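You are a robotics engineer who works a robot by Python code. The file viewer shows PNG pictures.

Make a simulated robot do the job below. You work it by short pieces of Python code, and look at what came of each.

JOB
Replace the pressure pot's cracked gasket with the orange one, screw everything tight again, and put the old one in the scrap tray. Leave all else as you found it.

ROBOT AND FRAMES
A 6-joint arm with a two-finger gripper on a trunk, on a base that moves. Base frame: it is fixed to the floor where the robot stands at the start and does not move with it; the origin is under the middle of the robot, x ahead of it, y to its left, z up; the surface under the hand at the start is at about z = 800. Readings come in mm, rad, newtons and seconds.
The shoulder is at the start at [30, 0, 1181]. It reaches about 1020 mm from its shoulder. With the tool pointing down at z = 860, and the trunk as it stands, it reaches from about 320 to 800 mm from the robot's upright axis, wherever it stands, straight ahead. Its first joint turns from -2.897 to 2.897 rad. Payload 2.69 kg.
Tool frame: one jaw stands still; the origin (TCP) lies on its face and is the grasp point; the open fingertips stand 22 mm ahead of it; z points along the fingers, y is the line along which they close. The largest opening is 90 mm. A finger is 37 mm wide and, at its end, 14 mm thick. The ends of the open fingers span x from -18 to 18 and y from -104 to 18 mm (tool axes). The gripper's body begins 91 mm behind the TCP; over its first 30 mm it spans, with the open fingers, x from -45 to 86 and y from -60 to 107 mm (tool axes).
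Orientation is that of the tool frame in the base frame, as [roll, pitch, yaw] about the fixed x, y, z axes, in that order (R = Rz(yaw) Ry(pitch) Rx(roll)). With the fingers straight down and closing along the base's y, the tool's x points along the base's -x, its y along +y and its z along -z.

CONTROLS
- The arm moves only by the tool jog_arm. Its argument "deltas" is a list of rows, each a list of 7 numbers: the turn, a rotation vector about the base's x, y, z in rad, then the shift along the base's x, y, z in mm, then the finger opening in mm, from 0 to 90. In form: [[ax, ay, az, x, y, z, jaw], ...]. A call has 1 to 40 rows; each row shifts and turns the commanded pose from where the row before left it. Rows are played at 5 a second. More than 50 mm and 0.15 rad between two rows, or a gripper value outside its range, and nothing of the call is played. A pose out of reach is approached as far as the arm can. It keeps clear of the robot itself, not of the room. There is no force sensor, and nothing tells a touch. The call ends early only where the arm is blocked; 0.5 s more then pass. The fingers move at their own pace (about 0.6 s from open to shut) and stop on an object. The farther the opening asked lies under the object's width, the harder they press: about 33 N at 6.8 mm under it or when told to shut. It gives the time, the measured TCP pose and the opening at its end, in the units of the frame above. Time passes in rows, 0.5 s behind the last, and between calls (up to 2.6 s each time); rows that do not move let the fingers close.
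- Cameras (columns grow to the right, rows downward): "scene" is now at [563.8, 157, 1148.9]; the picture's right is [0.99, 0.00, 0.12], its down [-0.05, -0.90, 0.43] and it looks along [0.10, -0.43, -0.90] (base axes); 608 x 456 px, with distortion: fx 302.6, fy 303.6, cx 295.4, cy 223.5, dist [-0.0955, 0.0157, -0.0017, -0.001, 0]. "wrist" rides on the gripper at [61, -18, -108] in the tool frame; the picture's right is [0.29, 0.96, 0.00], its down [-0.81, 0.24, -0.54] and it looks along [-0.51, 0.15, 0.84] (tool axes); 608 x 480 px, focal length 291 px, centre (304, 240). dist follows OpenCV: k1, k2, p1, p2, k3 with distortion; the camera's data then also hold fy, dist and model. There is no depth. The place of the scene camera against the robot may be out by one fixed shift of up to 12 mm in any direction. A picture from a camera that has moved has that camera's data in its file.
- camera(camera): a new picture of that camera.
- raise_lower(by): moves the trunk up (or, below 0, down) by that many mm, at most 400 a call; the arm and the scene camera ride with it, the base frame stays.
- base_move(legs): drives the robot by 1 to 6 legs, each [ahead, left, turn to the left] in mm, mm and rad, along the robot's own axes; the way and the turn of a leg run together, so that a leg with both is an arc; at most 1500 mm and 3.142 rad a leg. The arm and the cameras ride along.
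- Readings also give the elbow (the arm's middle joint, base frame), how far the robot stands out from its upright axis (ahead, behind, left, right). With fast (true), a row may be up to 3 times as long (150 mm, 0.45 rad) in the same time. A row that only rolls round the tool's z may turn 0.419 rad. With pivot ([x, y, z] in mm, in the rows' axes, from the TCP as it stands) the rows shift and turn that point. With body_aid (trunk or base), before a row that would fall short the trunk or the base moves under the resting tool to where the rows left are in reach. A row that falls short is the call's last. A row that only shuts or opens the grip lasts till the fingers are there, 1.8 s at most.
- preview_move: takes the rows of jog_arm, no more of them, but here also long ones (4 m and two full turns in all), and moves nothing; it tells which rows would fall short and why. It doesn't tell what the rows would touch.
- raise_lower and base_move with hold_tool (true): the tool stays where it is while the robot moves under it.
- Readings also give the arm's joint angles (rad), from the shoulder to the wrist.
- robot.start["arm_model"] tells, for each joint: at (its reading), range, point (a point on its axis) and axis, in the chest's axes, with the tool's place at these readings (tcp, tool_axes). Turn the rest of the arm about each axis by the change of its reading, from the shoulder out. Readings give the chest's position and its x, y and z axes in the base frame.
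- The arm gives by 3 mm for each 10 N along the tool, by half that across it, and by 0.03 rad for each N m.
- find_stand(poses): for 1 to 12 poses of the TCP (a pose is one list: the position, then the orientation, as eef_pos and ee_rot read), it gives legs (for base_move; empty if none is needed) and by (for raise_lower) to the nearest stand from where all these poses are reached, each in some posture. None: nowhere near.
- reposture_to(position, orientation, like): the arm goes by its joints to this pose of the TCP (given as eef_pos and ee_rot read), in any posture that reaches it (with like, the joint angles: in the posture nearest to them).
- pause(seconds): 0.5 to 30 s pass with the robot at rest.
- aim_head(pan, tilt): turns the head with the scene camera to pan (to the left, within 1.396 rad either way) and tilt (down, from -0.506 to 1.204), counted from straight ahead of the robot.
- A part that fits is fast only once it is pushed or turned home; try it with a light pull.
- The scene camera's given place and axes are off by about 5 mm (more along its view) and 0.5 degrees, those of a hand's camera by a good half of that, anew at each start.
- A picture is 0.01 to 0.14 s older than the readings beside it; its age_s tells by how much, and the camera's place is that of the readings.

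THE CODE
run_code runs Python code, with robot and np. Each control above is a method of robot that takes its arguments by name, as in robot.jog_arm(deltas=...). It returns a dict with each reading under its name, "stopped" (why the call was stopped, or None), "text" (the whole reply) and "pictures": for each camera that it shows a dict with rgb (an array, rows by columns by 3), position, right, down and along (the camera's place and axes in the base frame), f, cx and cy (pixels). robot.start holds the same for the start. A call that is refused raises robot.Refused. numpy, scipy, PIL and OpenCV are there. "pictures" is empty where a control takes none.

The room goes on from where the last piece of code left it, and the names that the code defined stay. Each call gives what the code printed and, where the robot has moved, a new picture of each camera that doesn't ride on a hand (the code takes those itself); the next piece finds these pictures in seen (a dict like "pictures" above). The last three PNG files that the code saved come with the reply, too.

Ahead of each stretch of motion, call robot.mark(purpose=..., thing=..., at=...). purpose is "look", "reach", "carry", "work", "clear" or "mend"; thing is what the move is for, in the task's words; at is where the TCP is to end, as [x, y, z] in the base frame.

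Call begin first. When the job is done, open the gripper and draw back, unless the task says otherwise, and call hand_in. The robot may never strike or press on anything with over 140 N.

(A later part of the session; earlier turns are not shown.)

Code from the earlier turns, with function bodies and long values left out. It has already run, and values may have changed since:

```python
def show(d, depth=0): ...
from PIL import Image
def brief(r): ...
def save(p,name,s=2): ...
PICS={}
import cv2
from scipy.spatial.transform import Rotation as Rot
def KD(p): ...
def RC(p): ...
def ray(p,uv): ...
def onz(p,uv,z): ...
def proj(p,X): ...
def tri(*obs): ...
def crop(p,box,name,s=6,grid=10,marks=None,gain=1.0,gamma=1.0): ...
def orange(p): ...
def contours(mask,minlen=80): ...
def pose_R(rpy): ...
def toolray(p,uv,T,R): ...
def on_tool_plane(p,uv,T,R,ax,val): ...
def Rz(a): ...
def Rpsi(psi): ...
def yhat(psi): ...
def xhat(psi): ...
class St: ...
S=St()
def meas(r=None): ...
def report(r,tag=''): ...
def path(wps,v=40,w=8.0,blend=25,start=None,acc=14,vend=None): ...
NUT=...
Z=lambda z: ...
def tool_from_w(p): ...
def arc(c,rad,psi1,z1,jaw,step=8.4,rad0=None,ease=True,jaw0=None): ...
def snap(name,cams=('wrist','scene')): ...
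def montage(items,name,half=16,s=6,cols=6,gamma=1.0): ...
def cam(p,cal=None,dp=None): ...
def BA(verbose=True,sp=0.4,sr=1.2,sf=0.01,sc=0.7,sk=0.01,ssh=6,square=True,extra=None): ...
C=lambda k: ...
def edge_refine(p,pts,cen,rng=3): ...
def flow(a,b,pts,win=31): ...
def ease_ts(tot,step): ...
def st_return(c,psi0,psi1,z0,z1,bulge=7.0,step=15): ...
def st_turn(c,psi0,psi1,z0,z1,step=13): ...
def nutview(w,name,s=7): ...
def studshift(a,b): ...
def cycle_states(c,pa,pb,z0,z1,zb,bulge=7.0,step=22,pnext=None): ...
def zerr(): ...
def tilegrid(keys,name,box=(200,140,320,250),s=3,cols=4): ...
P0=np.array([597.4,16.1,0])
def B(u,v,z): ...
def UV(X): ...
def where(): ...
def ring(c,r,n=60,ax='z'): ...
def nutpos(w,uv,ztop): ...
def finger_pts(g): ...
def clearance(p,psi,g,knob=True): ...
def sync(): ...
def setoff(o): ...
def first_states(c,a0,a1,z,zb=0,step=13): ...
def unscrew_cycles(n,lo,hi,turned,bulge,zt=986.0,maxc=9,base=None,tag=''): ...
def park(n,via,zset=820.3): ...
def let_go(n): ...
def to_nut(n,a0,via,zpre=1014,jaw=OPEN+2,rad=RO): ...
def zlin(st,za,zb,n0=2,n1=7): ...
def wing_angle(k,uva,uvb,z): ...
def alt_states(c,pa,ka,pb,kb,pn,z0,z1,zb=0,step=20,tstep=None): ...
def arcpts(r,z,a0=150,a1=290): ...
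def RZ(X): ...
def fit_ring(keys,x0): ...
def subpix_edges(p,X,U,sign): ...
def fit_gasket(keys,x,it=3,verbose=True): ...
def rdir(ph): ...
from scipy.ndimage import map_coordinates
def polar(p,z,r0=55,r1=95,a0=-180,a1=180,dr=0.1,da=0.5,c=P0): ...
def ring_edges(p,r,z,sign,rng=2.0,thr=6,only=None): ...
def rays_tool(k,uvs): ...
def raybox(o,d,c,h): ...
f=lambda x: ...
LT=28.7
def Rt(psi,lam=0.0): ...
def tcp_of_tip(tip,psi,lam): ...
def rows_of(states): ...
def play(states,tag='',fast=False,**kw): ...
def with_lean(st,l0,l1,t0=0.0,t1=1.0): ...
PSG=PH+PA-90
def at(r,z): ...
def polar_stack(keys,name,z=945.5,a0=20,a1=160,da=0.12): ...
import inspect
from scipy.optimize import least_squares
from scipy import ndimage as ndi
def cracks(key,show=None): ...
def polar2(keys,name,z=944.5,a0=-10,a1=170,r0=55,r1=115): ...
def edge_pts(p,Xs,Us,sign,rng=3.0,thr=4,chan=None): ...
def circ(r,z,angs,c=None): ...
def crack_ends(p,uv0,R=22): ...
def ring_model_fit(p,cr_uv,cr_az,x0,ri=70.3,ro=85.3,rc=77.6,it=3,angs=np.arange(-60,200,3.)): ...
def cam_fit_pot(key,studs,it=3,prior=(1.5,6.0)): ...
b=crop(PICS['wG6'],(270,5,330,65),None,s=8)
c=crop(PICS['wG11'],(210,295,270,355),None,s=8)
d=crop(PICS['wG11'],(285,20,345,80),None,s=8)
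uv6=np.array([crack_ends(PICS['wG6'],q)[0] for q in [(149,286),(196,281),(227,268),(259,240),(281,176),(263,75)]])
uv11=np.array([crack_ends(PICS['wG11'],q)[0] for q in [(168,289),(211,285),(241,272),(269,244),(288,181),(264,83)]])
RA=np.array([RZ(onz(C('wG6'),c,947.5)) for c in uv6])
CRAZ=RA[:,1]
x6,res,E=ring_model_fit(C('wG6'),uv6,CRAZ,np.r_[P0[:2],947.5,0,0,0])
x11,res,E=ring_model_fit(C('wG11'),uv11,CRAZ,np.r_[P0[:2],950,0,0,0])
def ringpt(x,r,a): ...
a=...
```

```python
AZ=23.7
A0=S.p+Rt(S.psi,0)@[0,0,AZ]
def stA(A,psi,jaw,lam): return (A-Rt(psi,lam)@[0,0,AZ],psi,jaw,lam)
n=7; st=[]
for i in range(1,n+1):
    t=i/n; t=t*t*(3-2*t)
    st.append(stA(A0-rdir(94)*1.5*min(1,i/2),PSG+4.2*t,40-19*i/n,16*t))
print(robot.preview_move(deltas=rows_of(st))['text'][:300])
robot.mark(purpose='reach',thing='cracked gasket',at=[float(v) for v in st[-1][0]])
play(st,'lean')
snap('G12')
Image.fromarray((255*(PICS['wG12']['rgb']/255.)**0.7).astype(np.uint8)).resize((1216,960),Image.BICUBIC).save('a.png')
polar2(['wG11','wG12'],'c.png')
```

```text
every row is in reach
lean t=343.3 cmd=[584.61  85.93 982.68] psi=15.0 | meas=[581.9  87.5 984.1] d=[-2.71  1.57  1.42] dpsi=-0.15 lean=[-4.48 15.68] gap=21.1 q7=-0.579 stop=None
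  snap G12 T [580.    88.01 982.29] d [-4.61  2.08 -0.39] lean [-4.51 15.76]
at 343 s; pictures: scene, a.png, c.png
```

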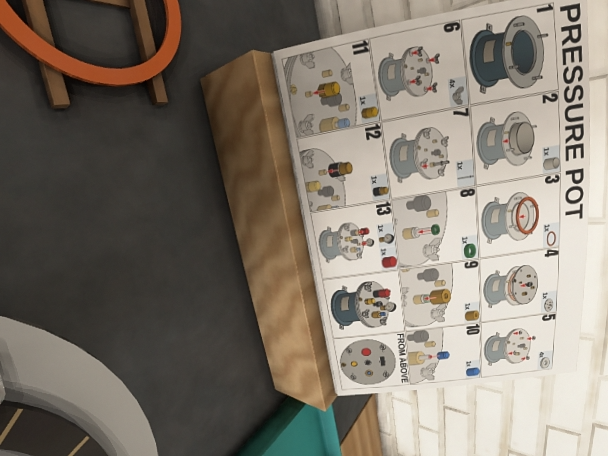

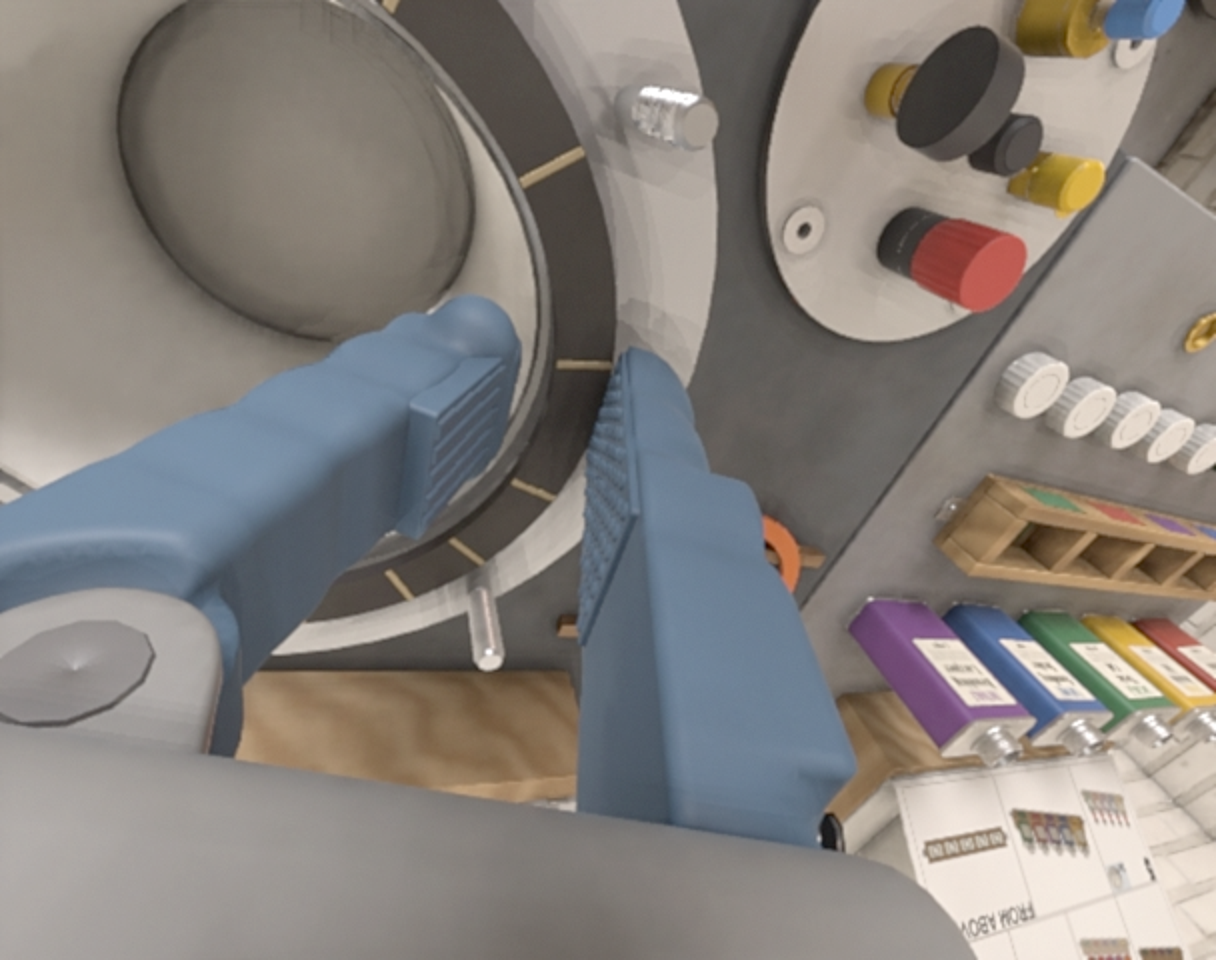

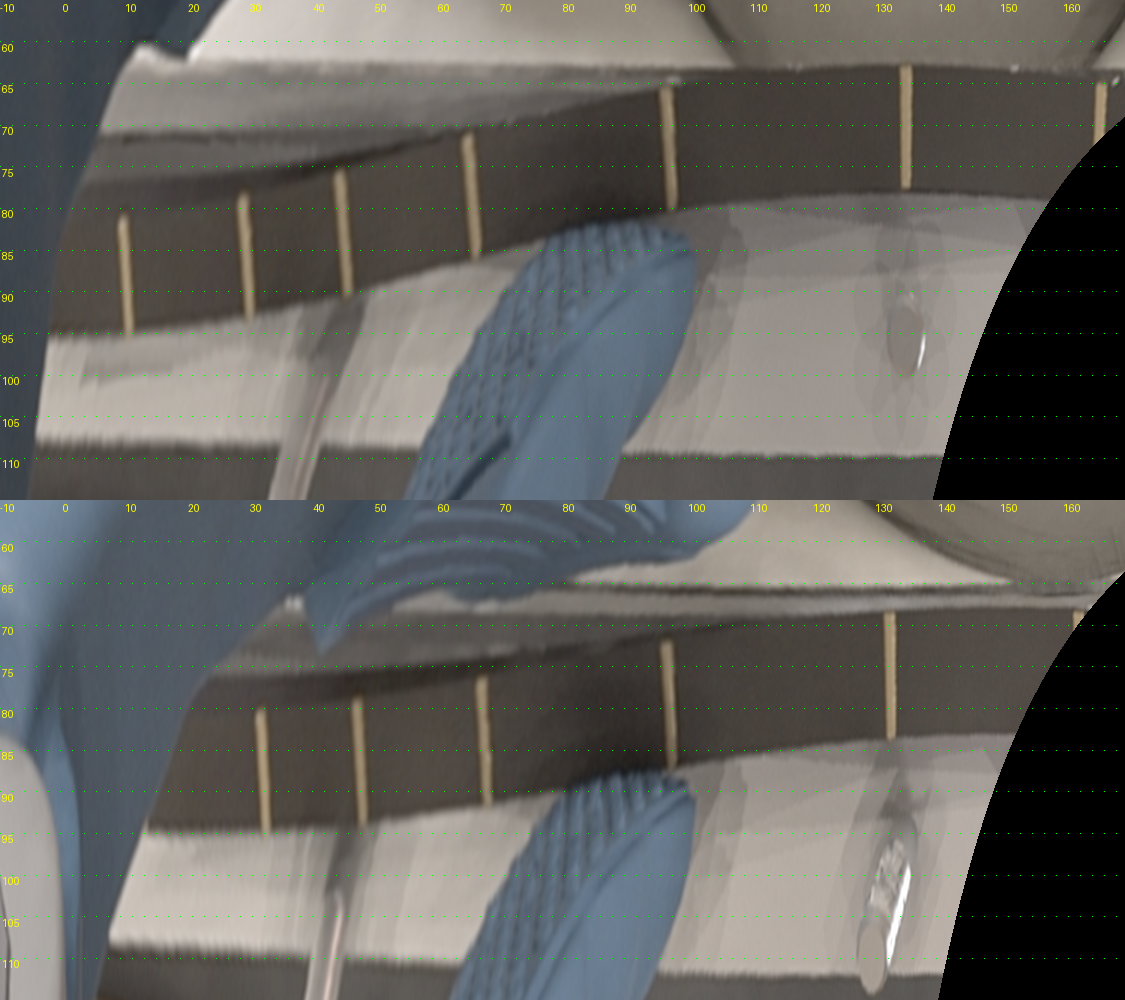

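```python
robot.mark(purpose='reach',thing='cracked gasket',at=[float(v) for v in S.p])
play([(S.p,S.psi,j,S.lam) for j in (15,11,8.5,8.5)],'pinch')
snap('G13',('wrist',))
a=crop(PICS['wG12'],(170,60,370,320),None,s=3,grid=20,gamma=0.7);b=crop(PICS['wG13'],(170,60,370,320),None,s=3,grid=20,gamma=0.7)
Image.fromarray(np.hstack([a,b])).save('a.png')
```

```text
pinch t=344.9 cmd=[584.61  85.93 982.68] psi=15.0 | meas=[581.7  88.5 982.6] d=[-2.91  2.57 -0.08] dpsi=-0.20 lean=[-4.45 15.63] gap=8.0 q7=-0.576 stop=None
  snap G13 T [581.16  88.22 982.01] d [-3.45  2.29 -0.67] lean [-4.41 15.56]
at 345 s; pictures: scene, a.png
```

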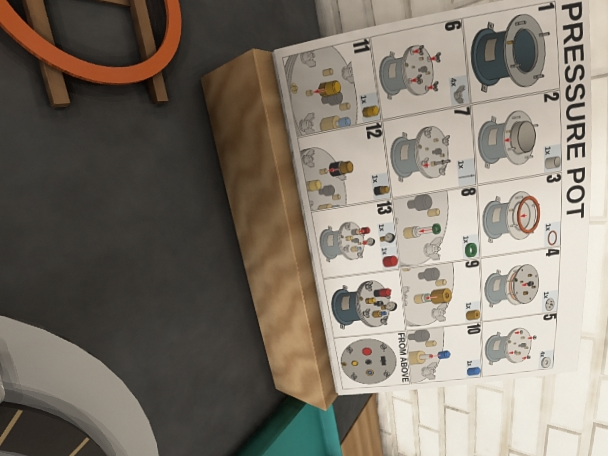

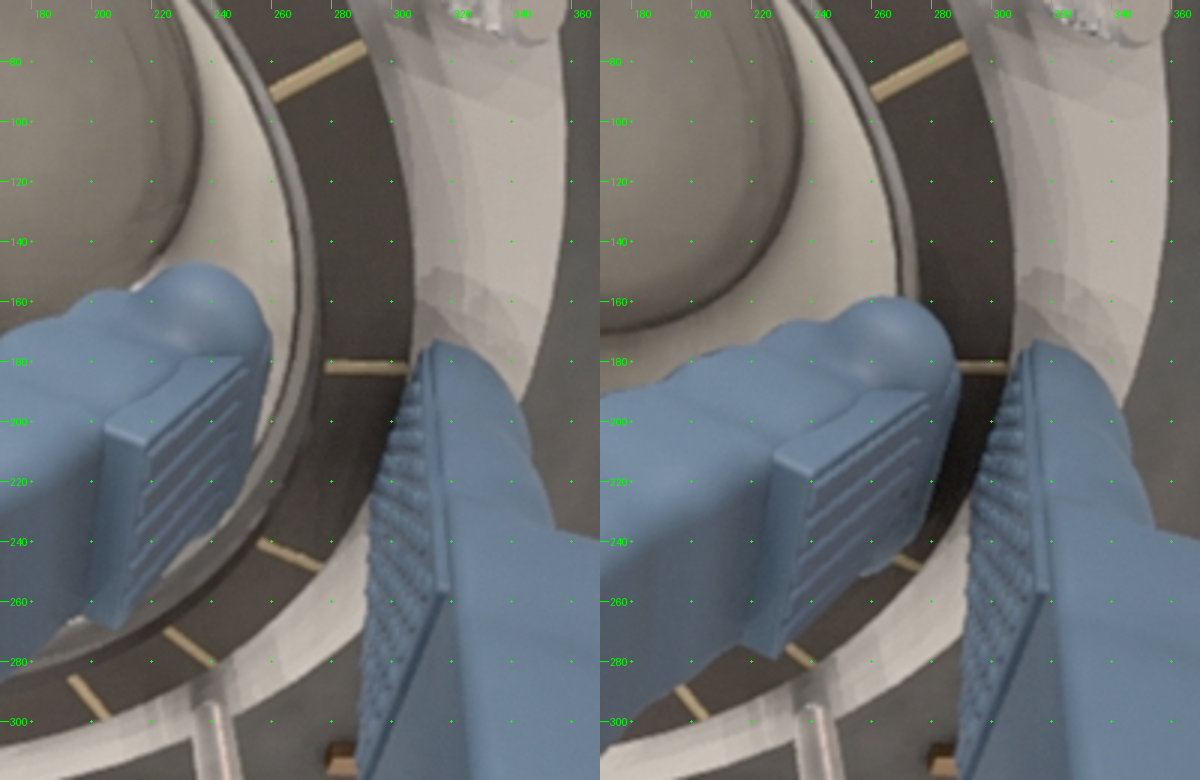

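```python
def toolcam(key):
    P=PICS[key]; p=cam(P,dp=np.zeros(6)); q=dict(p); R=P['R'];T=P['T']
    q['position']=R.T@(p['position']-T)
    for k in ('right','down','along'): q[k]=R.T@p[k]
    return q
p=cam(PICS['wG12'],dp=np.zeros(6))
pts=[(200,292),(232,276),(267,245),(291,182),(275,84)]
uv12=np.array([crack_ends(PICS['wG12'],q)[0] for q in pts]); print(uv12); uv12[3]=[291.8,182.0]
x12,res,E=ring_model_fit(p,uv12,CRAZ[1:],x11); print(UV(x12[:3]),x12[3:],np.abs(res).mean(),res[:10].round(1),[(r,len(e)) for r,e in E])
P=PICS['wG12']
for a in (80,85,90,95,100):
    print(a,[(P['R'].T@(ringpt(x12,r,a)-P['T'])).round(1) for r in (85.3,70.3)])
P=PICS['wG11']; p=cam(P,dp=np.zeros(6)); x,res,E=ring_model_fit(p,uv11,CRAZ,x11)
print('G11',[(P['R'].T@(ringpt(x,r,90)-P['T'])).round(1) for r in (85.3,70.3)])
P=PICS['wG6']; p=cam(P,dp=np.zeros(6)); x,res,E=ring_model_fit(p,uv6,CRAZ,x6)
print('G6',[(P['R'].T@(ringpt(x,r,90)-P['T'])).round(1) for r in (85.3,70.3)])
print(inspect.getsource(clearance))
print([(k,PICS[k]['gap']) for k in PICS if k[0]=='w'])
crop(PICS['wG13'],(200,140,350,300),'a.png',s=7,grid=10,gamma=0.6)
crop(PICS['sG12'],(0,280,200,456),'b.png',s=5,grid=20,gamma=0.7)
```

```text
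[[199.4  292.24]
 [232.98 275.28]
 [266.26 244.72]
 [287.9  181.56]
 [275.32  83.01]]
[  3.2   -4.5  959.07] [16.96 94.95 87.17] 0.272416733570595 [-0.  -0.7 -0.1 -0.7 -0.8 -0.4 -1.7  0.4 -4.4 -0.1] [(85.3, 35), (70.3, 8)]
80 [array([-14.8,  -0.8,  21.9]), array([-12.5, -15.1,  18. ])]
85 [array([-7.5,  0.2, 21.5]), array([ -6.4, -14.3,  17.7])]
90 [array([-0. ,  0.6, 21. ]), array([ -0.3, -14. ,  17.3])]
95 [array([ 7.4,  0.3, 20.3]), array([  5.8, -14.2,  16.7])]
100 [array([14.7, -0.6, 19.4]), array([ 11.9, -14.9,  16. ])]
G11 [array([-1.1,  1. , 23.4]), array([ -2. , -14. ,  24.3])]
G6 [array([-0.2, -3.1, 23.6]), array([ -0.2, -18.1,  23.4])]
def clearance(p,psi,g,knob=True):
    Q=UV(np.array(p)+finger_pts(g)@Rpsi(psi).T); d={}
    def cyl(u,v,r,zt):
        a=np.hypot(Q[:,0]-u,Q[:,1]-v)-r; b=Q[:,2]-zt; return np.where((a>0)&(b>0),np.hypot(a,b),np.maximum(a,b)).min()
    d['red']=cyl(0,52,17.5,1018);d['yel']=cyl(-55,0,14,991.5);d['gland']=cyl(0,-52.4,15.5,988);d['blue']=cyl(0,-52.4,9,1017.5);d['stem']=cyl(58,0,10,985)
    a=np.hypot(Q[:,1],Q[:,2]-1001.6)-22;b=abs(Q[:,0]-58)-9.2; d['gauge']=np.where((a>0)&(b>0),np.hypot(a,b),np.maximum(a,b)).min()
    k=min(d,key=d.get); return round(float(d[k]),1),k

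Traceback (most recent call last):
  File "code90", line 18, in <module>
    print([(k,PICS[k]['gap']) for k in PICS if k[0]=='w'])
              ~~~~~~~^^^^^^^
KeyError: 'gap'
at 345 s; pictures: none, as the robot has not moved
```

```python
print([(k,PICS[k].get('gap')) for k in PICS if k[0]=='w' and PICS[k].get('gap')])
crop(PICS['wG13'],(200,140,350,300),'a.png',s=7,grid=10,gamma=0.6)
crop(PICS['wG12'],(170,0,350,310),'c.png',s=4,grid=10,gamma=0.6)
crop(PICS['sG12'],(0,300,180,456),'b.png',s=6,grid=10,gamma=0.7)
```

```text
[('w4', 55.6), ('w5', 53.5), ('w6', 51.7), ('w7', 50.4), ('w8', 40.8), ('w9', 40.8), ('w10', 40.8), ('w11', 40.8), ('w12', 40.8), ('w13', 40.8), ('w14', 40.8), ('w15_0', 40.8), ('w15_1', 40.8), ('w15_2', 40.8), ('w16', 40.8), ('w17_0', 40.8), ('w17_1', 40.8), ('w17_2', 40.0), ('w18', 40.0), ('w19', 40.0), ('w20', 40.0), ('w21', 51.3), ('w22', 50.0), ('wNRf', 40.8), ('wNRu0', 40.8), ('wNRu1', 40.8), ('wNRub0', 40.8), ('wNRub1', 40.5), ('wNRub2', 40.7), ('wNRub3', 40.7), ('wNRub4', 40.7), ('wNRub5', 40.7), ('wrestNR', 51.8), ('wpreFR', 49.7), ('wFRf', 40.6), ('wFRu0', 40.6), ('wFRu1', 40.6), ('wFRub0', 40.6), ('wFRub1', 40.6), ('wFRub2', 40.6), ('wFRub3', 40.6), ('wFRub4', 40.3), ('wFRl', 40.3), ('wrestFR', 51.4), ('wpreFL', 36.2), ('wFLg', 17.8), ('wFLf', 11.9), ('wFL1', 39.2), ('wFL2', 17.3), ('wFL3', 39.5), ('wFL4', 20.8), ('wFLt0', 39.3), ('wFLk0', 21.8), ('wFLt1', 39.9), ('wFLk1', 21.5), ('wFLt2', 39.7), ('wFLk2', 20.9), ('wFLt3', 39.4), ('wFLk3', 21.6), ('wFLt4', 39.8), ('wFLk4', 21.3), ('wFLt5', 39.4), ('wFLk5', 20.3), ('wFLl', 39.9), ('wrestFL', 51.9), ('wpreK', 30.5), ('wK0', 22.7), ('wK1', 22.7), ('wK2', 22.7), ('wK3', 22.7), ('wK4', 22.7), ('wK5', 22.7), ('wK6', 30.8), ('wK7', 31.9), ('wG0', 39.9), ('wG1', 39.9), ('wG2', 29.8), ('wG3',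 26.0), ('wG4', 26.0), ('wG5', 40.1), ('wG6', 40.1), ('wG7', 40.1), ('wG8', 40.1), ('wG9', 40.1), ('wG10', 40.1), ('wG11', 40.1), ('wG12', 21.1), ('wG13', 8.0)]
at 345 s; pictures: a.png, c.png, b.png
```

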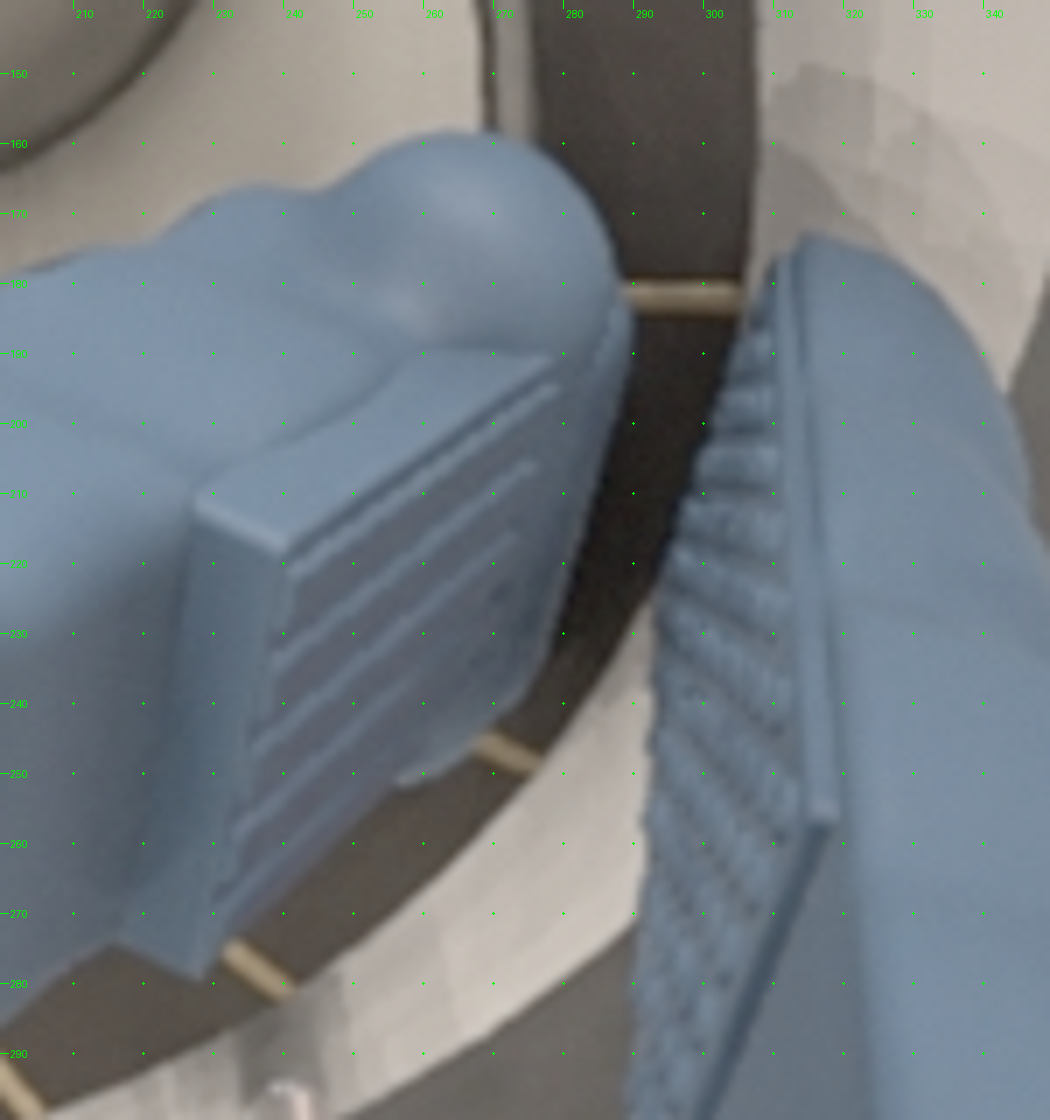

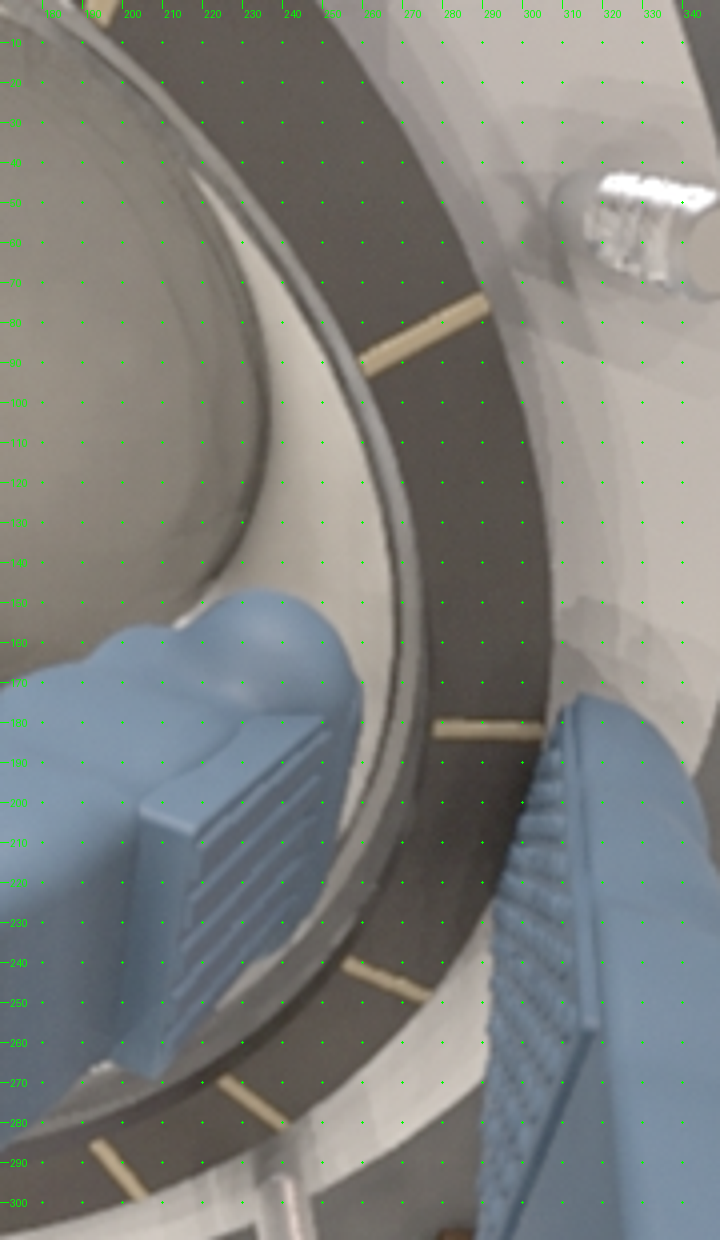

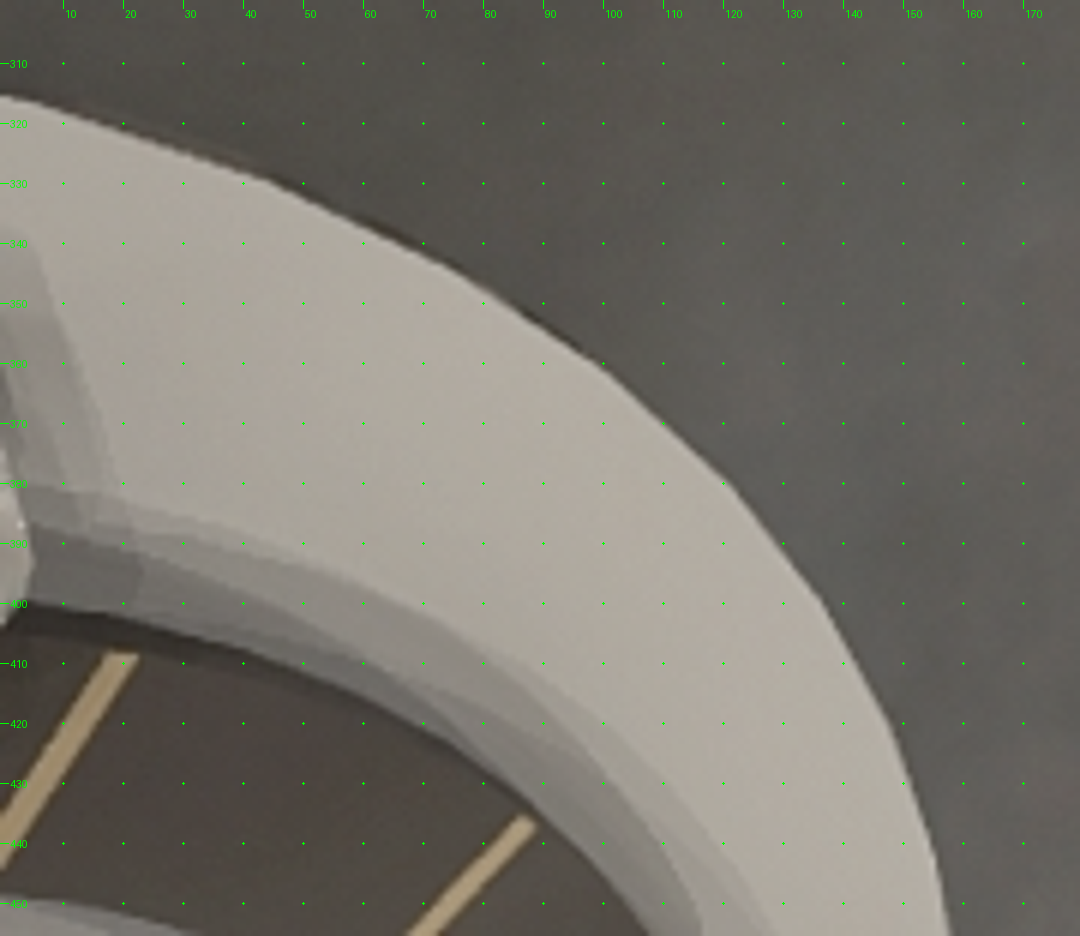

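```python
def crack_line(p,X0,X1,n=9):
    """subpixel points along a crack near the 3D segment"""
    a=p['rgb'].astype(float); y=a[...,0]-a[...,2]+0.3*a[...,1]; out=[]; h,w_=y.shape
    u0,u1=proj(p,X0),proj(p,X1); d=(u1-u0)/np.linalg.norm(u1-u0); nn=np.array([-d[1],d[0]])
    for t in np.linspace(0.25,0.75,n):
        c=u0+(u1-u0)*t; s=np.arange(-6,6.01,0.2); uv=c+np.outer(s,nn)
        if uv.min()<1 or uv[:,0].max()>w_-2 or uv[:,1].max()>h-2: continue
        v=map_coordinates(y,[uv[:,1],uv[:,0]],order=1); b=np.median(v); 
        if v.max()-b<25 or b<8: continue
        w=np.clip(v-(b+v.max())/2,0,None); out.append(c+nn*(s*w).sum()/w.sum())
    return np.array(out).reshape(-1,2)
def plane_hit(p,x,uv):
    n=Rot.from_rotvec(x[3:6]/1000).as_matrix()[:,2]; o=np.array(p['position'],float)
    K,D=KD(p); q=cv2.undistortPoints(np.array(uv,float).reshape(-1,1,2),K,D).reshape(-1,2); d=np.c_[q,np.ones(len(q))]@RC(p)
    t=((x[:3]-o)@n)/(d@n); return o+d*t[:,None]
def ringloc(x,X): return (X-x[:3])@Rot.from_rotvec(x[3:6]/1000).as_matrix()
def ring_fit2(ps,x0,az,ri=70.3,ro=85.3,it=4,verbose=True,rng=2.5):
    x=np.array(x0,float)
    for _ in range(it):
        E=[];R_=Rot.from_rotvec(x[3:]/1000).as_matrix(); U=np.array([rdir(t) for t in np.arange(0,360,2.)])@R_.T
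        for ip,p in enumerate(ps):
            for r_,sg in ((ro,1),(ri,-1)):
                X=x[:3]+U*r_; ok=((X-p['position'])*U).sum(1)*sg>0
                e=edge_pts(p,X[ok],U[ok],sg,rng=rng,thr=8)
                if len(e): E.append((ip,'r',r_,e))
            for a in az:
                X=ringpt(x,78,a); v=X-p['position']
                if v@p['along']<0.5*np.linalg.norm(v): continue
                e=crack_line(p,ringpt(x,ri,a),ringpt(x,ro,a))
                if len(e)>2: E.append((ip,'a',a,e))
        def f(x,det=False):
            out=[]
            for ip,kind,val,e in E:
                L=ringloc(x,plane_hit(ps[ip],x,e))
                out.append(np.hypot(L[:,0],L[:,1])-val if kind=='r' else L@rdir(val+90))
            return out if det else np.concatenate(out)
        x=least_squares(f,x,loss='cauchy',f_scale=0.4).x
    if verbose: print(UV(x[:3]),x[3:].round(0),[(ip,k,round(float(v),1),len(r),round(float(np.median(r)),2)) for (ip,k,v,e),r in zip(E,f(x,True))])
    return x
# crack azimuths from the seated pictures
xs=np.r_[P0[:2],947.5,0,0,0]; AZS=[]
for k,azs in (('wG6',[12.8,34.1,50.8,71.2,99.8,131.0]),('wG0',[157,175.1,-167.5,-143.2,-47.2,-16.5,12.3,131])):
    for a in azs:
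        e=crack_line(C(k),ringpt(xs,70.3,a),ringpt(xs,85.3,a))
        print(k,a,len(e),np.mean([RZ(onz(C(k),q,947.5))[1] for q in e]).round(2) if len(e) else None)
```

```text
wG6 12.8 9 12.86
wG6 34.1 9 34.15
wG6 50.8 9 50.7
wG6 71.2 9 71.24
wG6 99.8 9 99.78
wG6 131.0 9 131.04
wG0 157 9 156.98
wG0 175.1 9 175.15
wG0 -167.5 9 -167.53
wG0 -143.2 9 -143.24
wG0 -47.2 9 -47.32
wG0 -16.5 9 -16.58
wG0 12.3 9 12.33
wG0 131 8 131.02
at 345 s; pictures: none, as the robot has not moved
```

```python
CRK=[12.6,34.1,50.7,71.2,99.8,131.0,157,175.1,-167.5,-143.2,-47.3,-16.6]
x6=ring_fit2([C('wG6')],np.r_[P0[:2],947.5,0,0,0],CRK)
x11=ring_fit2([C('wG11')],x11,CRK)
print(proj(cam(PICS['wG12'],dp=np.zeros(6)),[np.r_[NUT[n][:2],979.5] for n in ('NL','FL')]))
a=crop(PICS['wG12'],(215,300,275,360),None,s=8);b=crop(PICS['wG12'],(310,30,370,90),None,s=8)
Image.fromarray(np.hstack([a,b])).save('a.png')
cam_fit_pot('wG12',{'NL':np.array([349.5,61.8]),'FL':np.array([244.0,330.5])})
x12=ring_fit2([C('wG12')],x11,CRK,it=6,rng=3)
def intool(key,X):
    P=PICS[key]; p0=cam(P,dp=np.zeros(6)); p1=C(key); dp=P.get('dp',np.zeros(6)); Rr=Rot.from_rotvec(dp[3:]/1000).as_matrix()
    return ((np.array(X)-p1['position'])@Rr+p0['position']-P['T'])@P['R']
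for k,x in (('wG6',x6),('wG11',x11),('wG12',x12)):
    print(k,[intool(k,ringpt(x,r,90)).round(1) for r in (85.3,70.3)],[RZ(ringpt(x,85.3,a)).round(1) for a in (0,90,180,270)])
```

```text
[  0.11  -0.33 945.23] [16. -8. -3.] [(0, 'r', 85.3, 42, -0.1), (0, 'r', 70.3, 32, 0.08), (0, 'a', 12.6, 9, 0.18), (0, 'a', 34.1, 9, -0.03), (0, 'a', 50.7, 9, -0.07), (0, 'a', 71.2, 9, -0.07), (0, 'a', 99.8, 9, -0.22), (0, 'a', 131.0, 9, 0.17), (0, 'a', -47.3, 3, 0.1)]
[  3.31  -4.44 953.04] [53. 37. 59.] [(0, 'r', 85.3, 36, -0.11), (0, 'r', 70.3, 37, 0.26), (0, 'a', 12.6, 9, 0.73), (0, 'a', 34.1, 9, 0.15), (0, 'a', 50.7, 9, -0.12), (0, 'a', 71.2, 9, -0.19), (0, 'a', 99.8, 9, -0.2), (0, 'a', 131.0, 9, 0.13)]
[[342.39  62.53]
 [240.93 330.38]]
wG12 dp [ 1.18 -0.54 -0.85 -9.13 -1.56  1.17] 31 res [ 0.  -0.1  0.5  0.6] 0.2
[  4.05  -5.6  955.19] [28. 67. 73.] [(0, 'r', 85.3, 51, 0.03), (0, 'r', 70.3, 14, -0.65), (0, 'a', 34.1, 9, 0.01), (0, 'a', 50.7, 9, -0.1), (0, 'a', 71.2, 9, 0.02), (0, 'a', 99.8, 9, 0.17), (0, 'a', 131.0, 9, -0.1)]
wG6 [array([-0.6, -3.4, 24.1]), array([ -0.6, -18.4,  24.4])] [array([ 85.4,  -0.4, 946.2]), array([ 85. ,  89.7, 946.5]), array([  85.2, -180. ,  944.3]), array([ 85.6, -90.1, 944. ])]
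wG11 [array([-1.2,  0.9, 23.5]), array([ -2.1, -14.1,  24.4])] [array([ 88.4,   0.4, 950.9]), array([ 80.6,  91.1, 958.2]), array([  82.4, -173.4,  955.1]), array([ 89.8, -84.7, 947.9])]
wG12 [array([-1.2,  0.6, 23.3]), array([ -1.2, -13.9,  19.7])] [array([ 89. ,   0.5, 950.2]), array([ 79.4,  91.5, 958.8]), array([  81.7, -171.6,  960.2]), array([ 91.2, -83.6, 951.6])]
at 345 s; pictures: a.png
```

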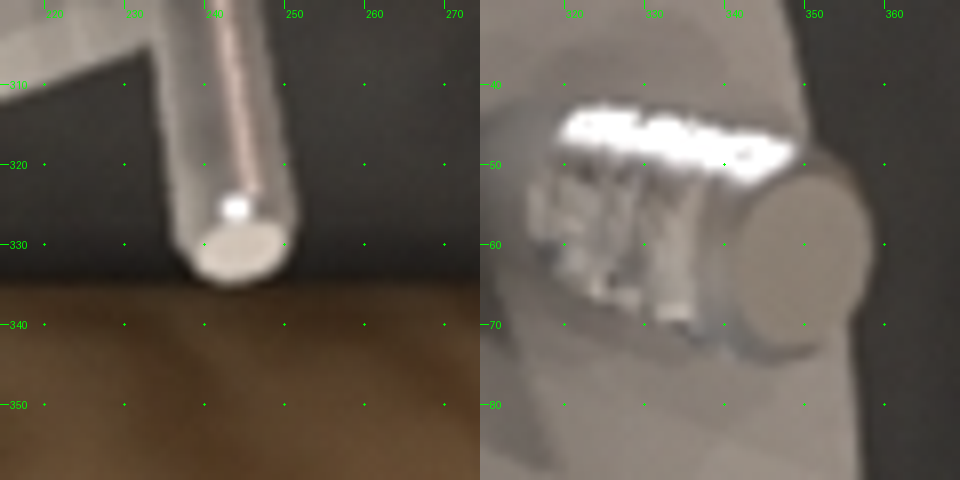

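```python
print('ring centre in tool',intool('wG12',x12[:3]))
A1=S.p+Rt(S.psi,S.lam)@[0,0,AZ]
n=7; st=[stA(A1,S.psi,15,16)]
for i in range(1,n+1):
    t=i/n; t=t*t*(3-2*t)
    st.append(stA(A1-rdir(94)*0.5*t,S.psi,16,16+12.5*t))
print(robot.preview_move(deltas=rows_of(st))['text'][:300])
robot.mark(purpose='reach',thing='cracked gasket',at=[float(v) for v in st[-1][0]])
play(st,'lean')
snap('G14')
Image.fromarray((255*(PICS['wG14']['rgb']/255.)**0.7).astype(np.uint8)).resize((1216,960),Image.BICUBIC).save('a.png')
x14=ring_fit2([C('wG14')],x12,CRK,it=6,rng=3)
print([intool('wG14',ringpt(x14,r,90)).round(1) for r in (85.3,70.3,0)],[RZ(ringpt(x14,85.3,a)).round(1) for a in (0,90,180,270)])
```

```text
ring centre in tool [ -1.23 -82.24   3.09]
every row is in reach
lean t=347.3 cmd=[585.98  80.83 980.73] psi=15.0 | meas=[580.5  84.  981.6] d=[-5.48  3.17  0.87] dpsi=0.36 lean=[-7.48 26.88] gap=16.0 q7=-0.89 stop=None
  snap G14 T [580.64  83.   980.6 ] d [-5.34  2.16 -0.13] lean [-7.43 26.84]
[  1.9   -4.09 956.01] [39. 56. 66.] [(0, 'r', 85.3, 53, -0.01), (0, 'a', 12.6, 3, 0.49), (0, 'a', 34.1, 9, 0.02), (0, 'a', 50.7, 9, -0.08), (0, 'a', 71.2, 9, -0.06), (0, 'a', 99.8, 9, 0.08), (0, 'a', 131.0, 9, -0.03)]
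[array([-1.2,  0.6, 23.6]), array([ -1. , -12.8,  17. ]), array([ -0.1, -75.9, -14.1])] [array([ 86.9,   1.1, 952.1]), array([ 81. ,  92.6, 960.3]), array([  83.7, -173.2,  959.9]), array([ 89.4, -85.2, 951.7])]
at 347 s; pictures: scene, a.png
```

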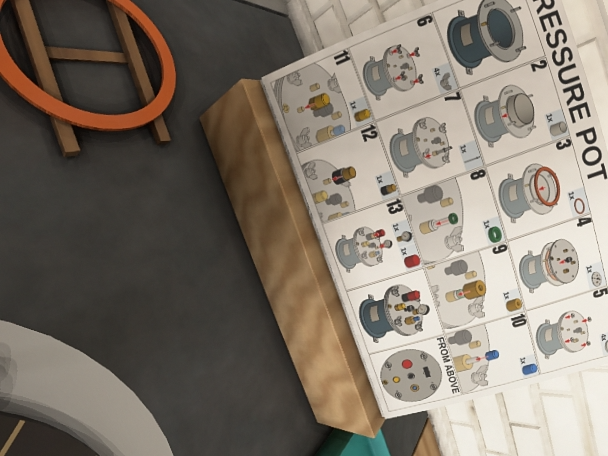

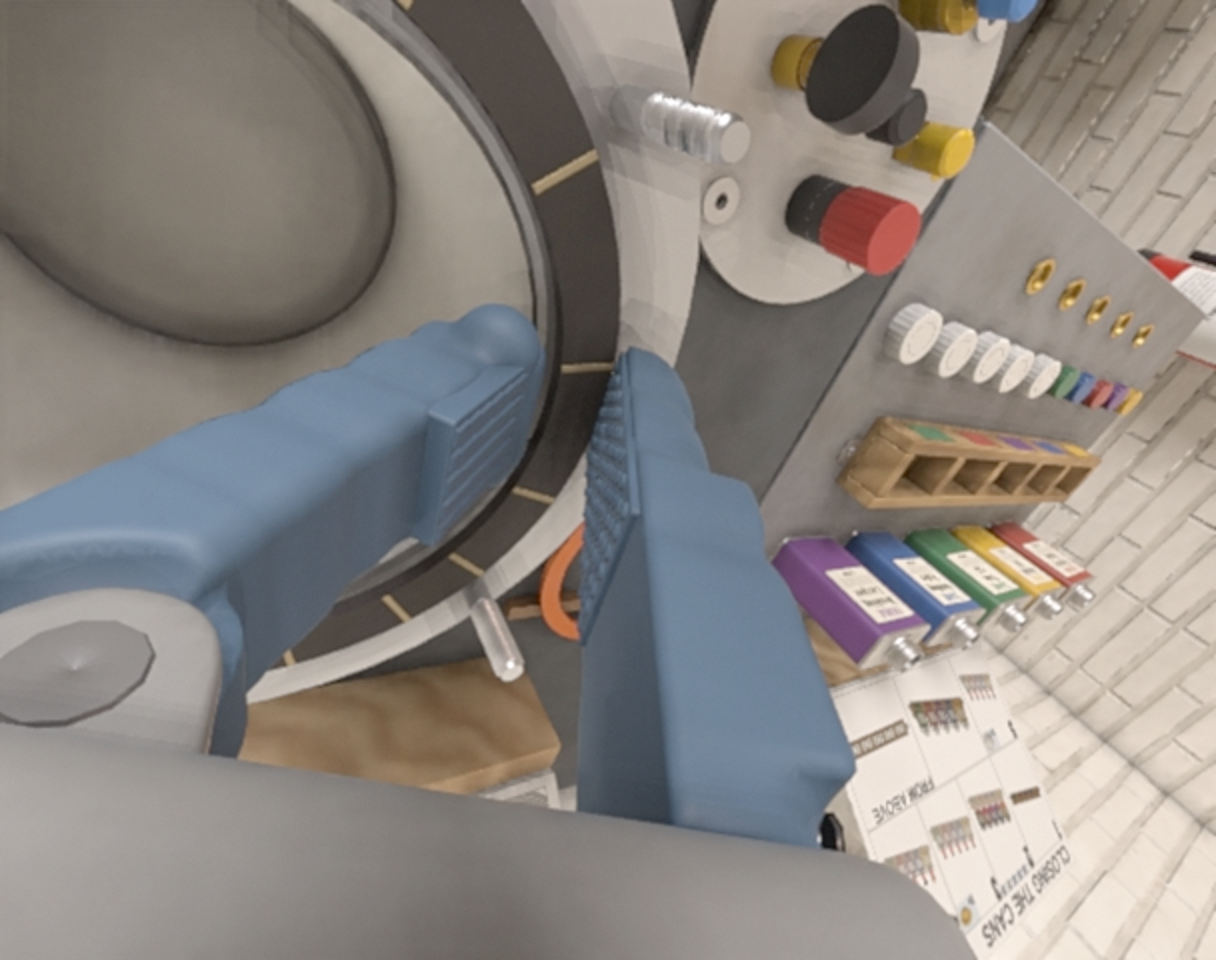

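```python
robot.mark(purpose='reach',thing='cracked gasket',at=[float(v) for v in S.p])
play([(S.p,S.psi,j,S.lam) for j in (11,7,4,4)],'pinch')
snap('G15')
a=crop(PICS['wG14'],(150,0,350,350),None,s=3,grid=20,gamma=0.7);b=crop(PICS['wG15'],(150,0,350,350),None,s=3,grid=20,gamma=0.7)
Image.fromarray(np.hstack([a,b])).save('a.png')
x15=ring_fit2([C('wG15')],x14,CRK,it=6,rng=3)
print([intool('wG15',ringpt(x15,r,90)).round(1) for r in (85.3,70.3,0)],[RZ(ringpt(x15,85.3,a)).round(1) for a in (0,90,180,270)])
```

```text
pinch t=348.8 cmd=[585.98  80.83 980.73] psi=15.0 | meas=[581.4  82.7 980. ] d=[-4.58  1.87 -0.73] dpsi=-0.09 lean=[-7.7  26.77] gap=3.6 q7=-0.876 stop=None
  snap G15 T [581.61  82.86 979.37] d [-4.37  2.02 -1.35] lean [-7.65 26.66]
[  1.66  -3.89 954.39] [28. 52. 61.] [(0, 'r', 85.3, 45, -0.0), (0, 'a', 34.1, 9, -0.01), (0, 'a', 131.0, 9, 0.0)]
[array([-0.6,  0.6, 25.1]), array([ -0.4, -12.8,  18.3]), array([  0.5, -75.6, -13.3])] [array([ 86.7,   0.9, 950.6]), array([ 81.3,  92.4, 957.7]), array([  83.9, -173.7,  958.2]), array([ 89.2, -85.7, 951.1])]
at 349 s; pictures: scene, a.png
```

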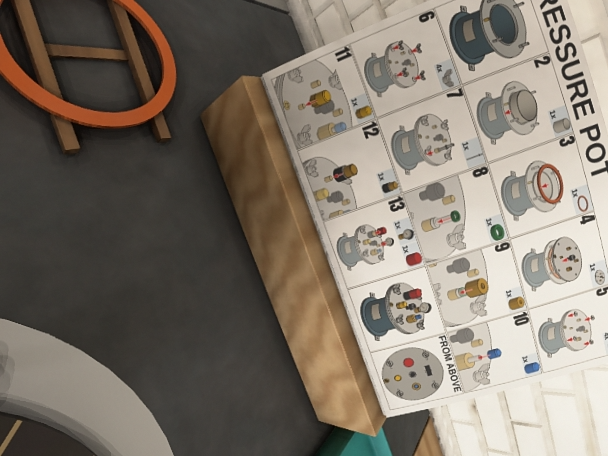

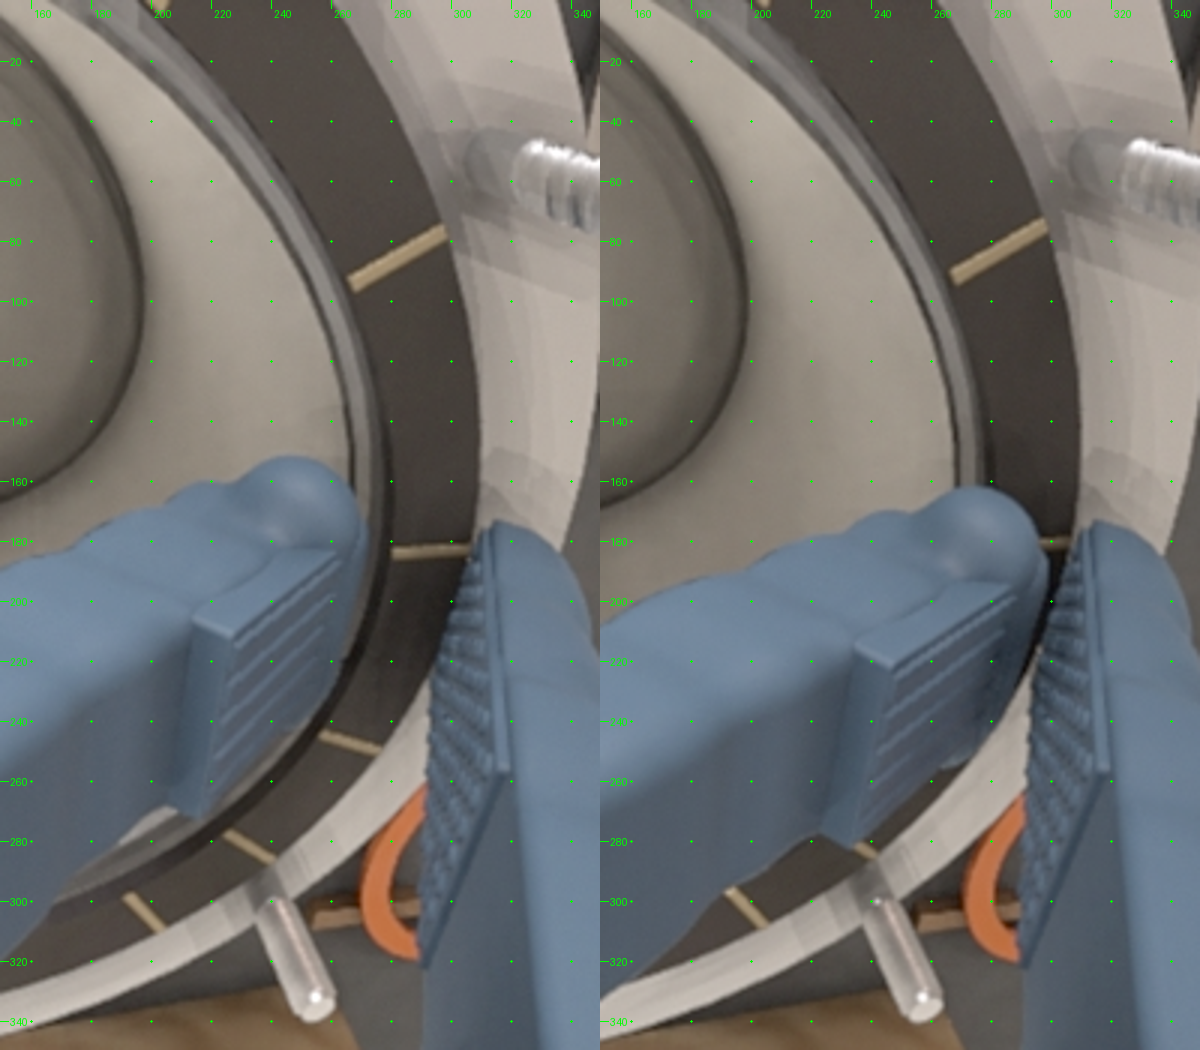

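```python
def stT(tip,psi,jaw,lam): return (tcp_of_tip(tip,psi,lam),psi,jaw,lam)
tip0=S.p+Rt(S.psi,S.lam)@[0,0,LT]; print(UV(tip0),RZ(tip0)); P=PICS['wG15']; print(UV(P['T']+P['R']@[0,0,LT]))
e=rdir(94); base=tip0.copy(); base[2]=0
st=[stT(tip0,S.psi,14,28.5)]
for dr,z,lam in ((0,tip0[2]-1.5,27.5),(0,tip0[2]-4,26),(0.3,tip0[2]-7,24.5),(2.0,tip0[2]-9,23),(4,944.5,22),(4.6,943,21.3),(4.6,942.3,21)):
    st.append(stT(base+e*dr+Z(z),S.psi,19,lam))
robot.mark(purpose='mend',thing='cracked gasket',at=[float(v) for v in st[-1][0]])
play(st,'down')
snap('G16')
Image.fromarray((255*(PICS['wG16']['rgb']/255.)**0.7).astype(np.uint8)).resize((1216,960),Image.BICUBIC).save('a.png')
P=PICS['wG16']; print('tip',UV(P['T']+P['R']@[0,0,LT]))
x16=ring_fit2([C('wG16')],np.r_[x15[:2],950.2,25,0,60],CRK,it=7,rng=3)
print([intool('wG16',ringpt(x16,r,90)).round(1) for r in (85.3,70.3,0)],[RZ(ringpt(x16,85.3,a)).round(1) for a in (0,90,180,270)])
```

```text
[ -0.04  79.38 955.51] [ 79.38  90.03 955.51]
[ -4.19  82.37 954.26]
down t=351.2 cmd=[583.91  88.57 969.09] psi=15.0 | meas=[583.4  86.3 971.1] d=[-0.51 -2.27  2.01] dpsi=0.12 lean=[-5.32 20.33] gap=18.6 q7=-0.742 stop=None
  snap G16 T [581.67  86.99 971.7 ] d [-2.25 -1.58  2.61] lean [-5.23 20.16]
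tip [ -2.78  83.   944.97]
[ -2.57  -5.01 953.46] [-17.   6.  13.] [(0, 'r', 85.3, 51, -0.01), (0, 'a', 34.1, 9, 0.07), (0, 'a', 50.7, 9, -0.04), (0, 'a', 71.2, 9, -0.05), (0, 'a', 99.8, 9, 0.05), (0, 'a', 131.0, 9, -0.01)]
[array([ 1. ,  0.1, 21. ]), array([  1.9, -13.7,  15.4]), array([  6.1, -78.7, -11.2])] [array([ 82.8,  -2.7, 952.7]), array([ 80.4,  92.6, 952.2]), array([  88.1, -176. ,  954.2]), array([ 90.3, -90.9, 954.7])]
at 351 s; pictures: scene, a.png
```

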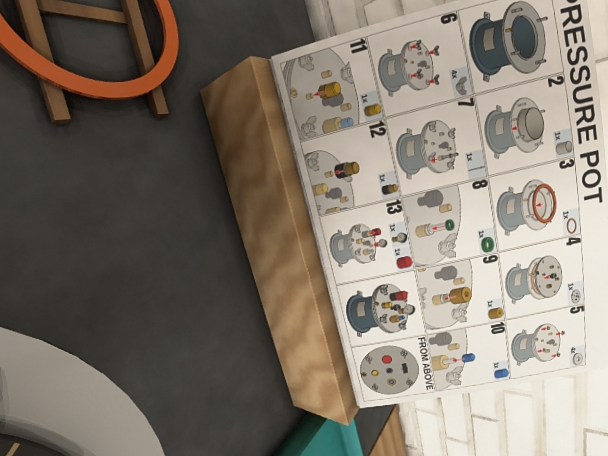

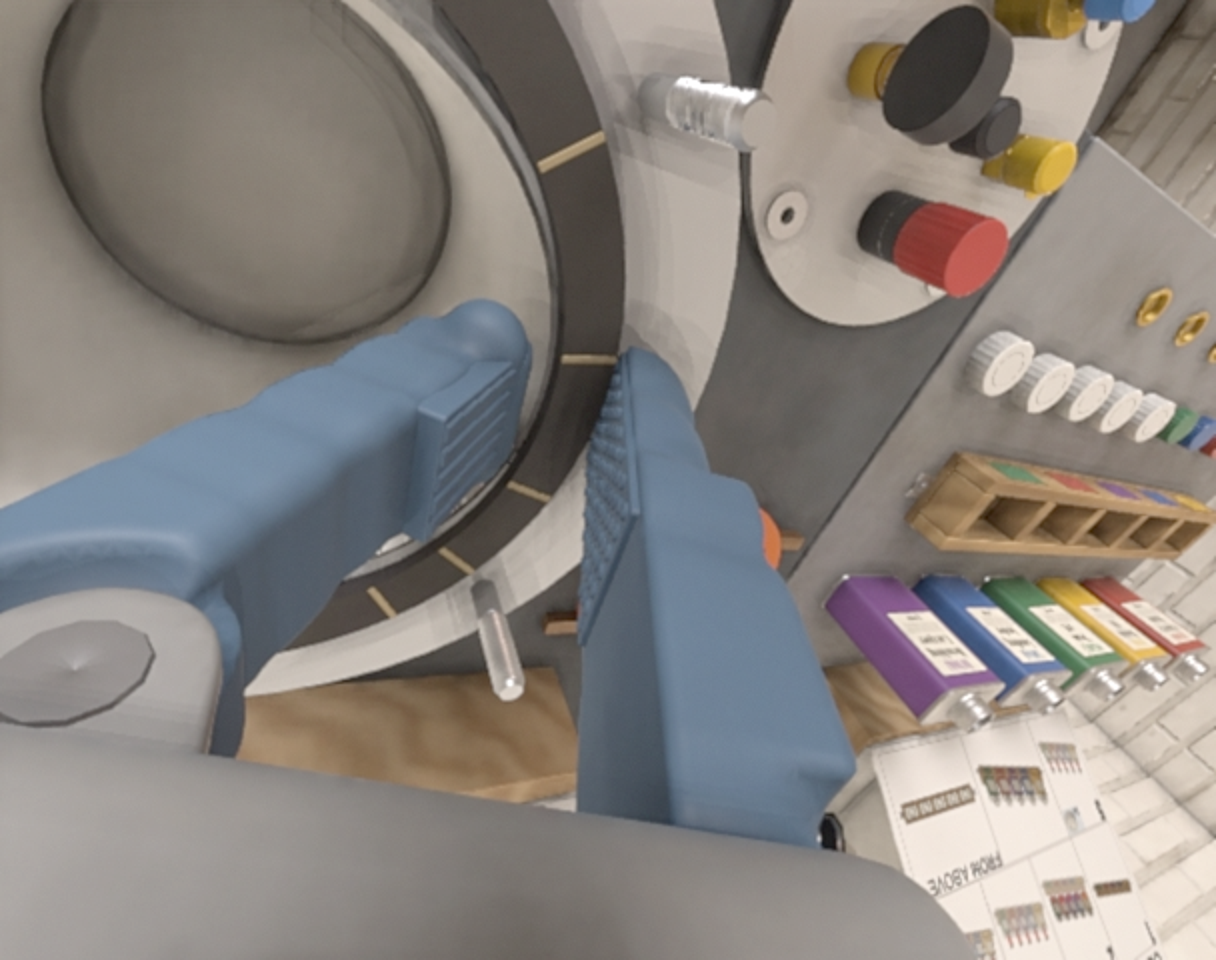

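```python
print(proj(cam(PICS['wG16'],dp=np.zeros(6)),[np.r_[NUT[n][:2],979.5] for n in ('NL','FL')]))
a=crop(PICS['wG16'],(225,310,285,370),None,s=8);b=crop(PICS['wG16'],(340,30,400,90),None,s=8)
Image.fromarray(np.hstack([a,b])).save('a.png')
cam_fit_pot('wG16',{'NL':np.array([378.8,60.0]),'FL':np.array([255.0,343.0])})
x16=ring_fit2([C('wG16')],x16,CRK,it=4,rng=2)
print([intool('wG16',ringpt(x16,r,90)).round(1) for r in (85.3,70.3,0)],[RZ(ringpt(x16,85.3,a)).round(1) for a in (0,90,180,270)])
def fromtool(key,q):
    P=PICS[key]; p0=cam(P,dp=np.zeros(6)); p1=C(key); dp=P.get('dp',np.zeros(6)); Rr=Rot.from_rotvec(dp[3:]/1000).as_matrix()
    return p1['position']+Rr@(P['T']+P['R']@np.array(q,float)-p0['position'])
print('tip',RZ(fromtool('wG16',[0,0,LT])))
crop(PICS['wG16'],(200,100,350,300),'b.png',s=5,grid=10,gamma=0.6)
crop(PICS['sG16'],(0,300,180,456),'c.png',s=5,grid=10,gamma=0.7)
```

```text
[[364.65  64.3 ]
 [247.64 345.73]]
wG16 dp [ 2.75 -1.95 -2.06 -2.23  0.21 -1.47] 28 res [0.1 0.  0.  3.1] 0.1
[ -1.26  -8.06 954.74] [-42.  25.  11.] [(0, 'r', 85.3, 42, 0.03), (0, 'a', 34.1, 9, 0.23), (0, 'a', 50.7, 9, -0.08), (0, 'a', 71.2, 9, -0.16), (0, 'a', 99.8, 9, 0.06), (0, 'a', 131.0, 9, 0.01)]
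[array([ 2. ,  0.5, 19.3]), array([  2.9, -13.2,  13.4]), array([  7. , -77.7, -14.3])] [array([ 84.3,  -4.9, 952. ]), array([ 77.2,  91.7, 951.6]), array([  87. , -174.1,  957.5]), array([ 93.3, -90.2, 957.9])]
tip [ 80.22  90.3  942.72]
at 351 s; pictures: a.png, b.png, c.png
```

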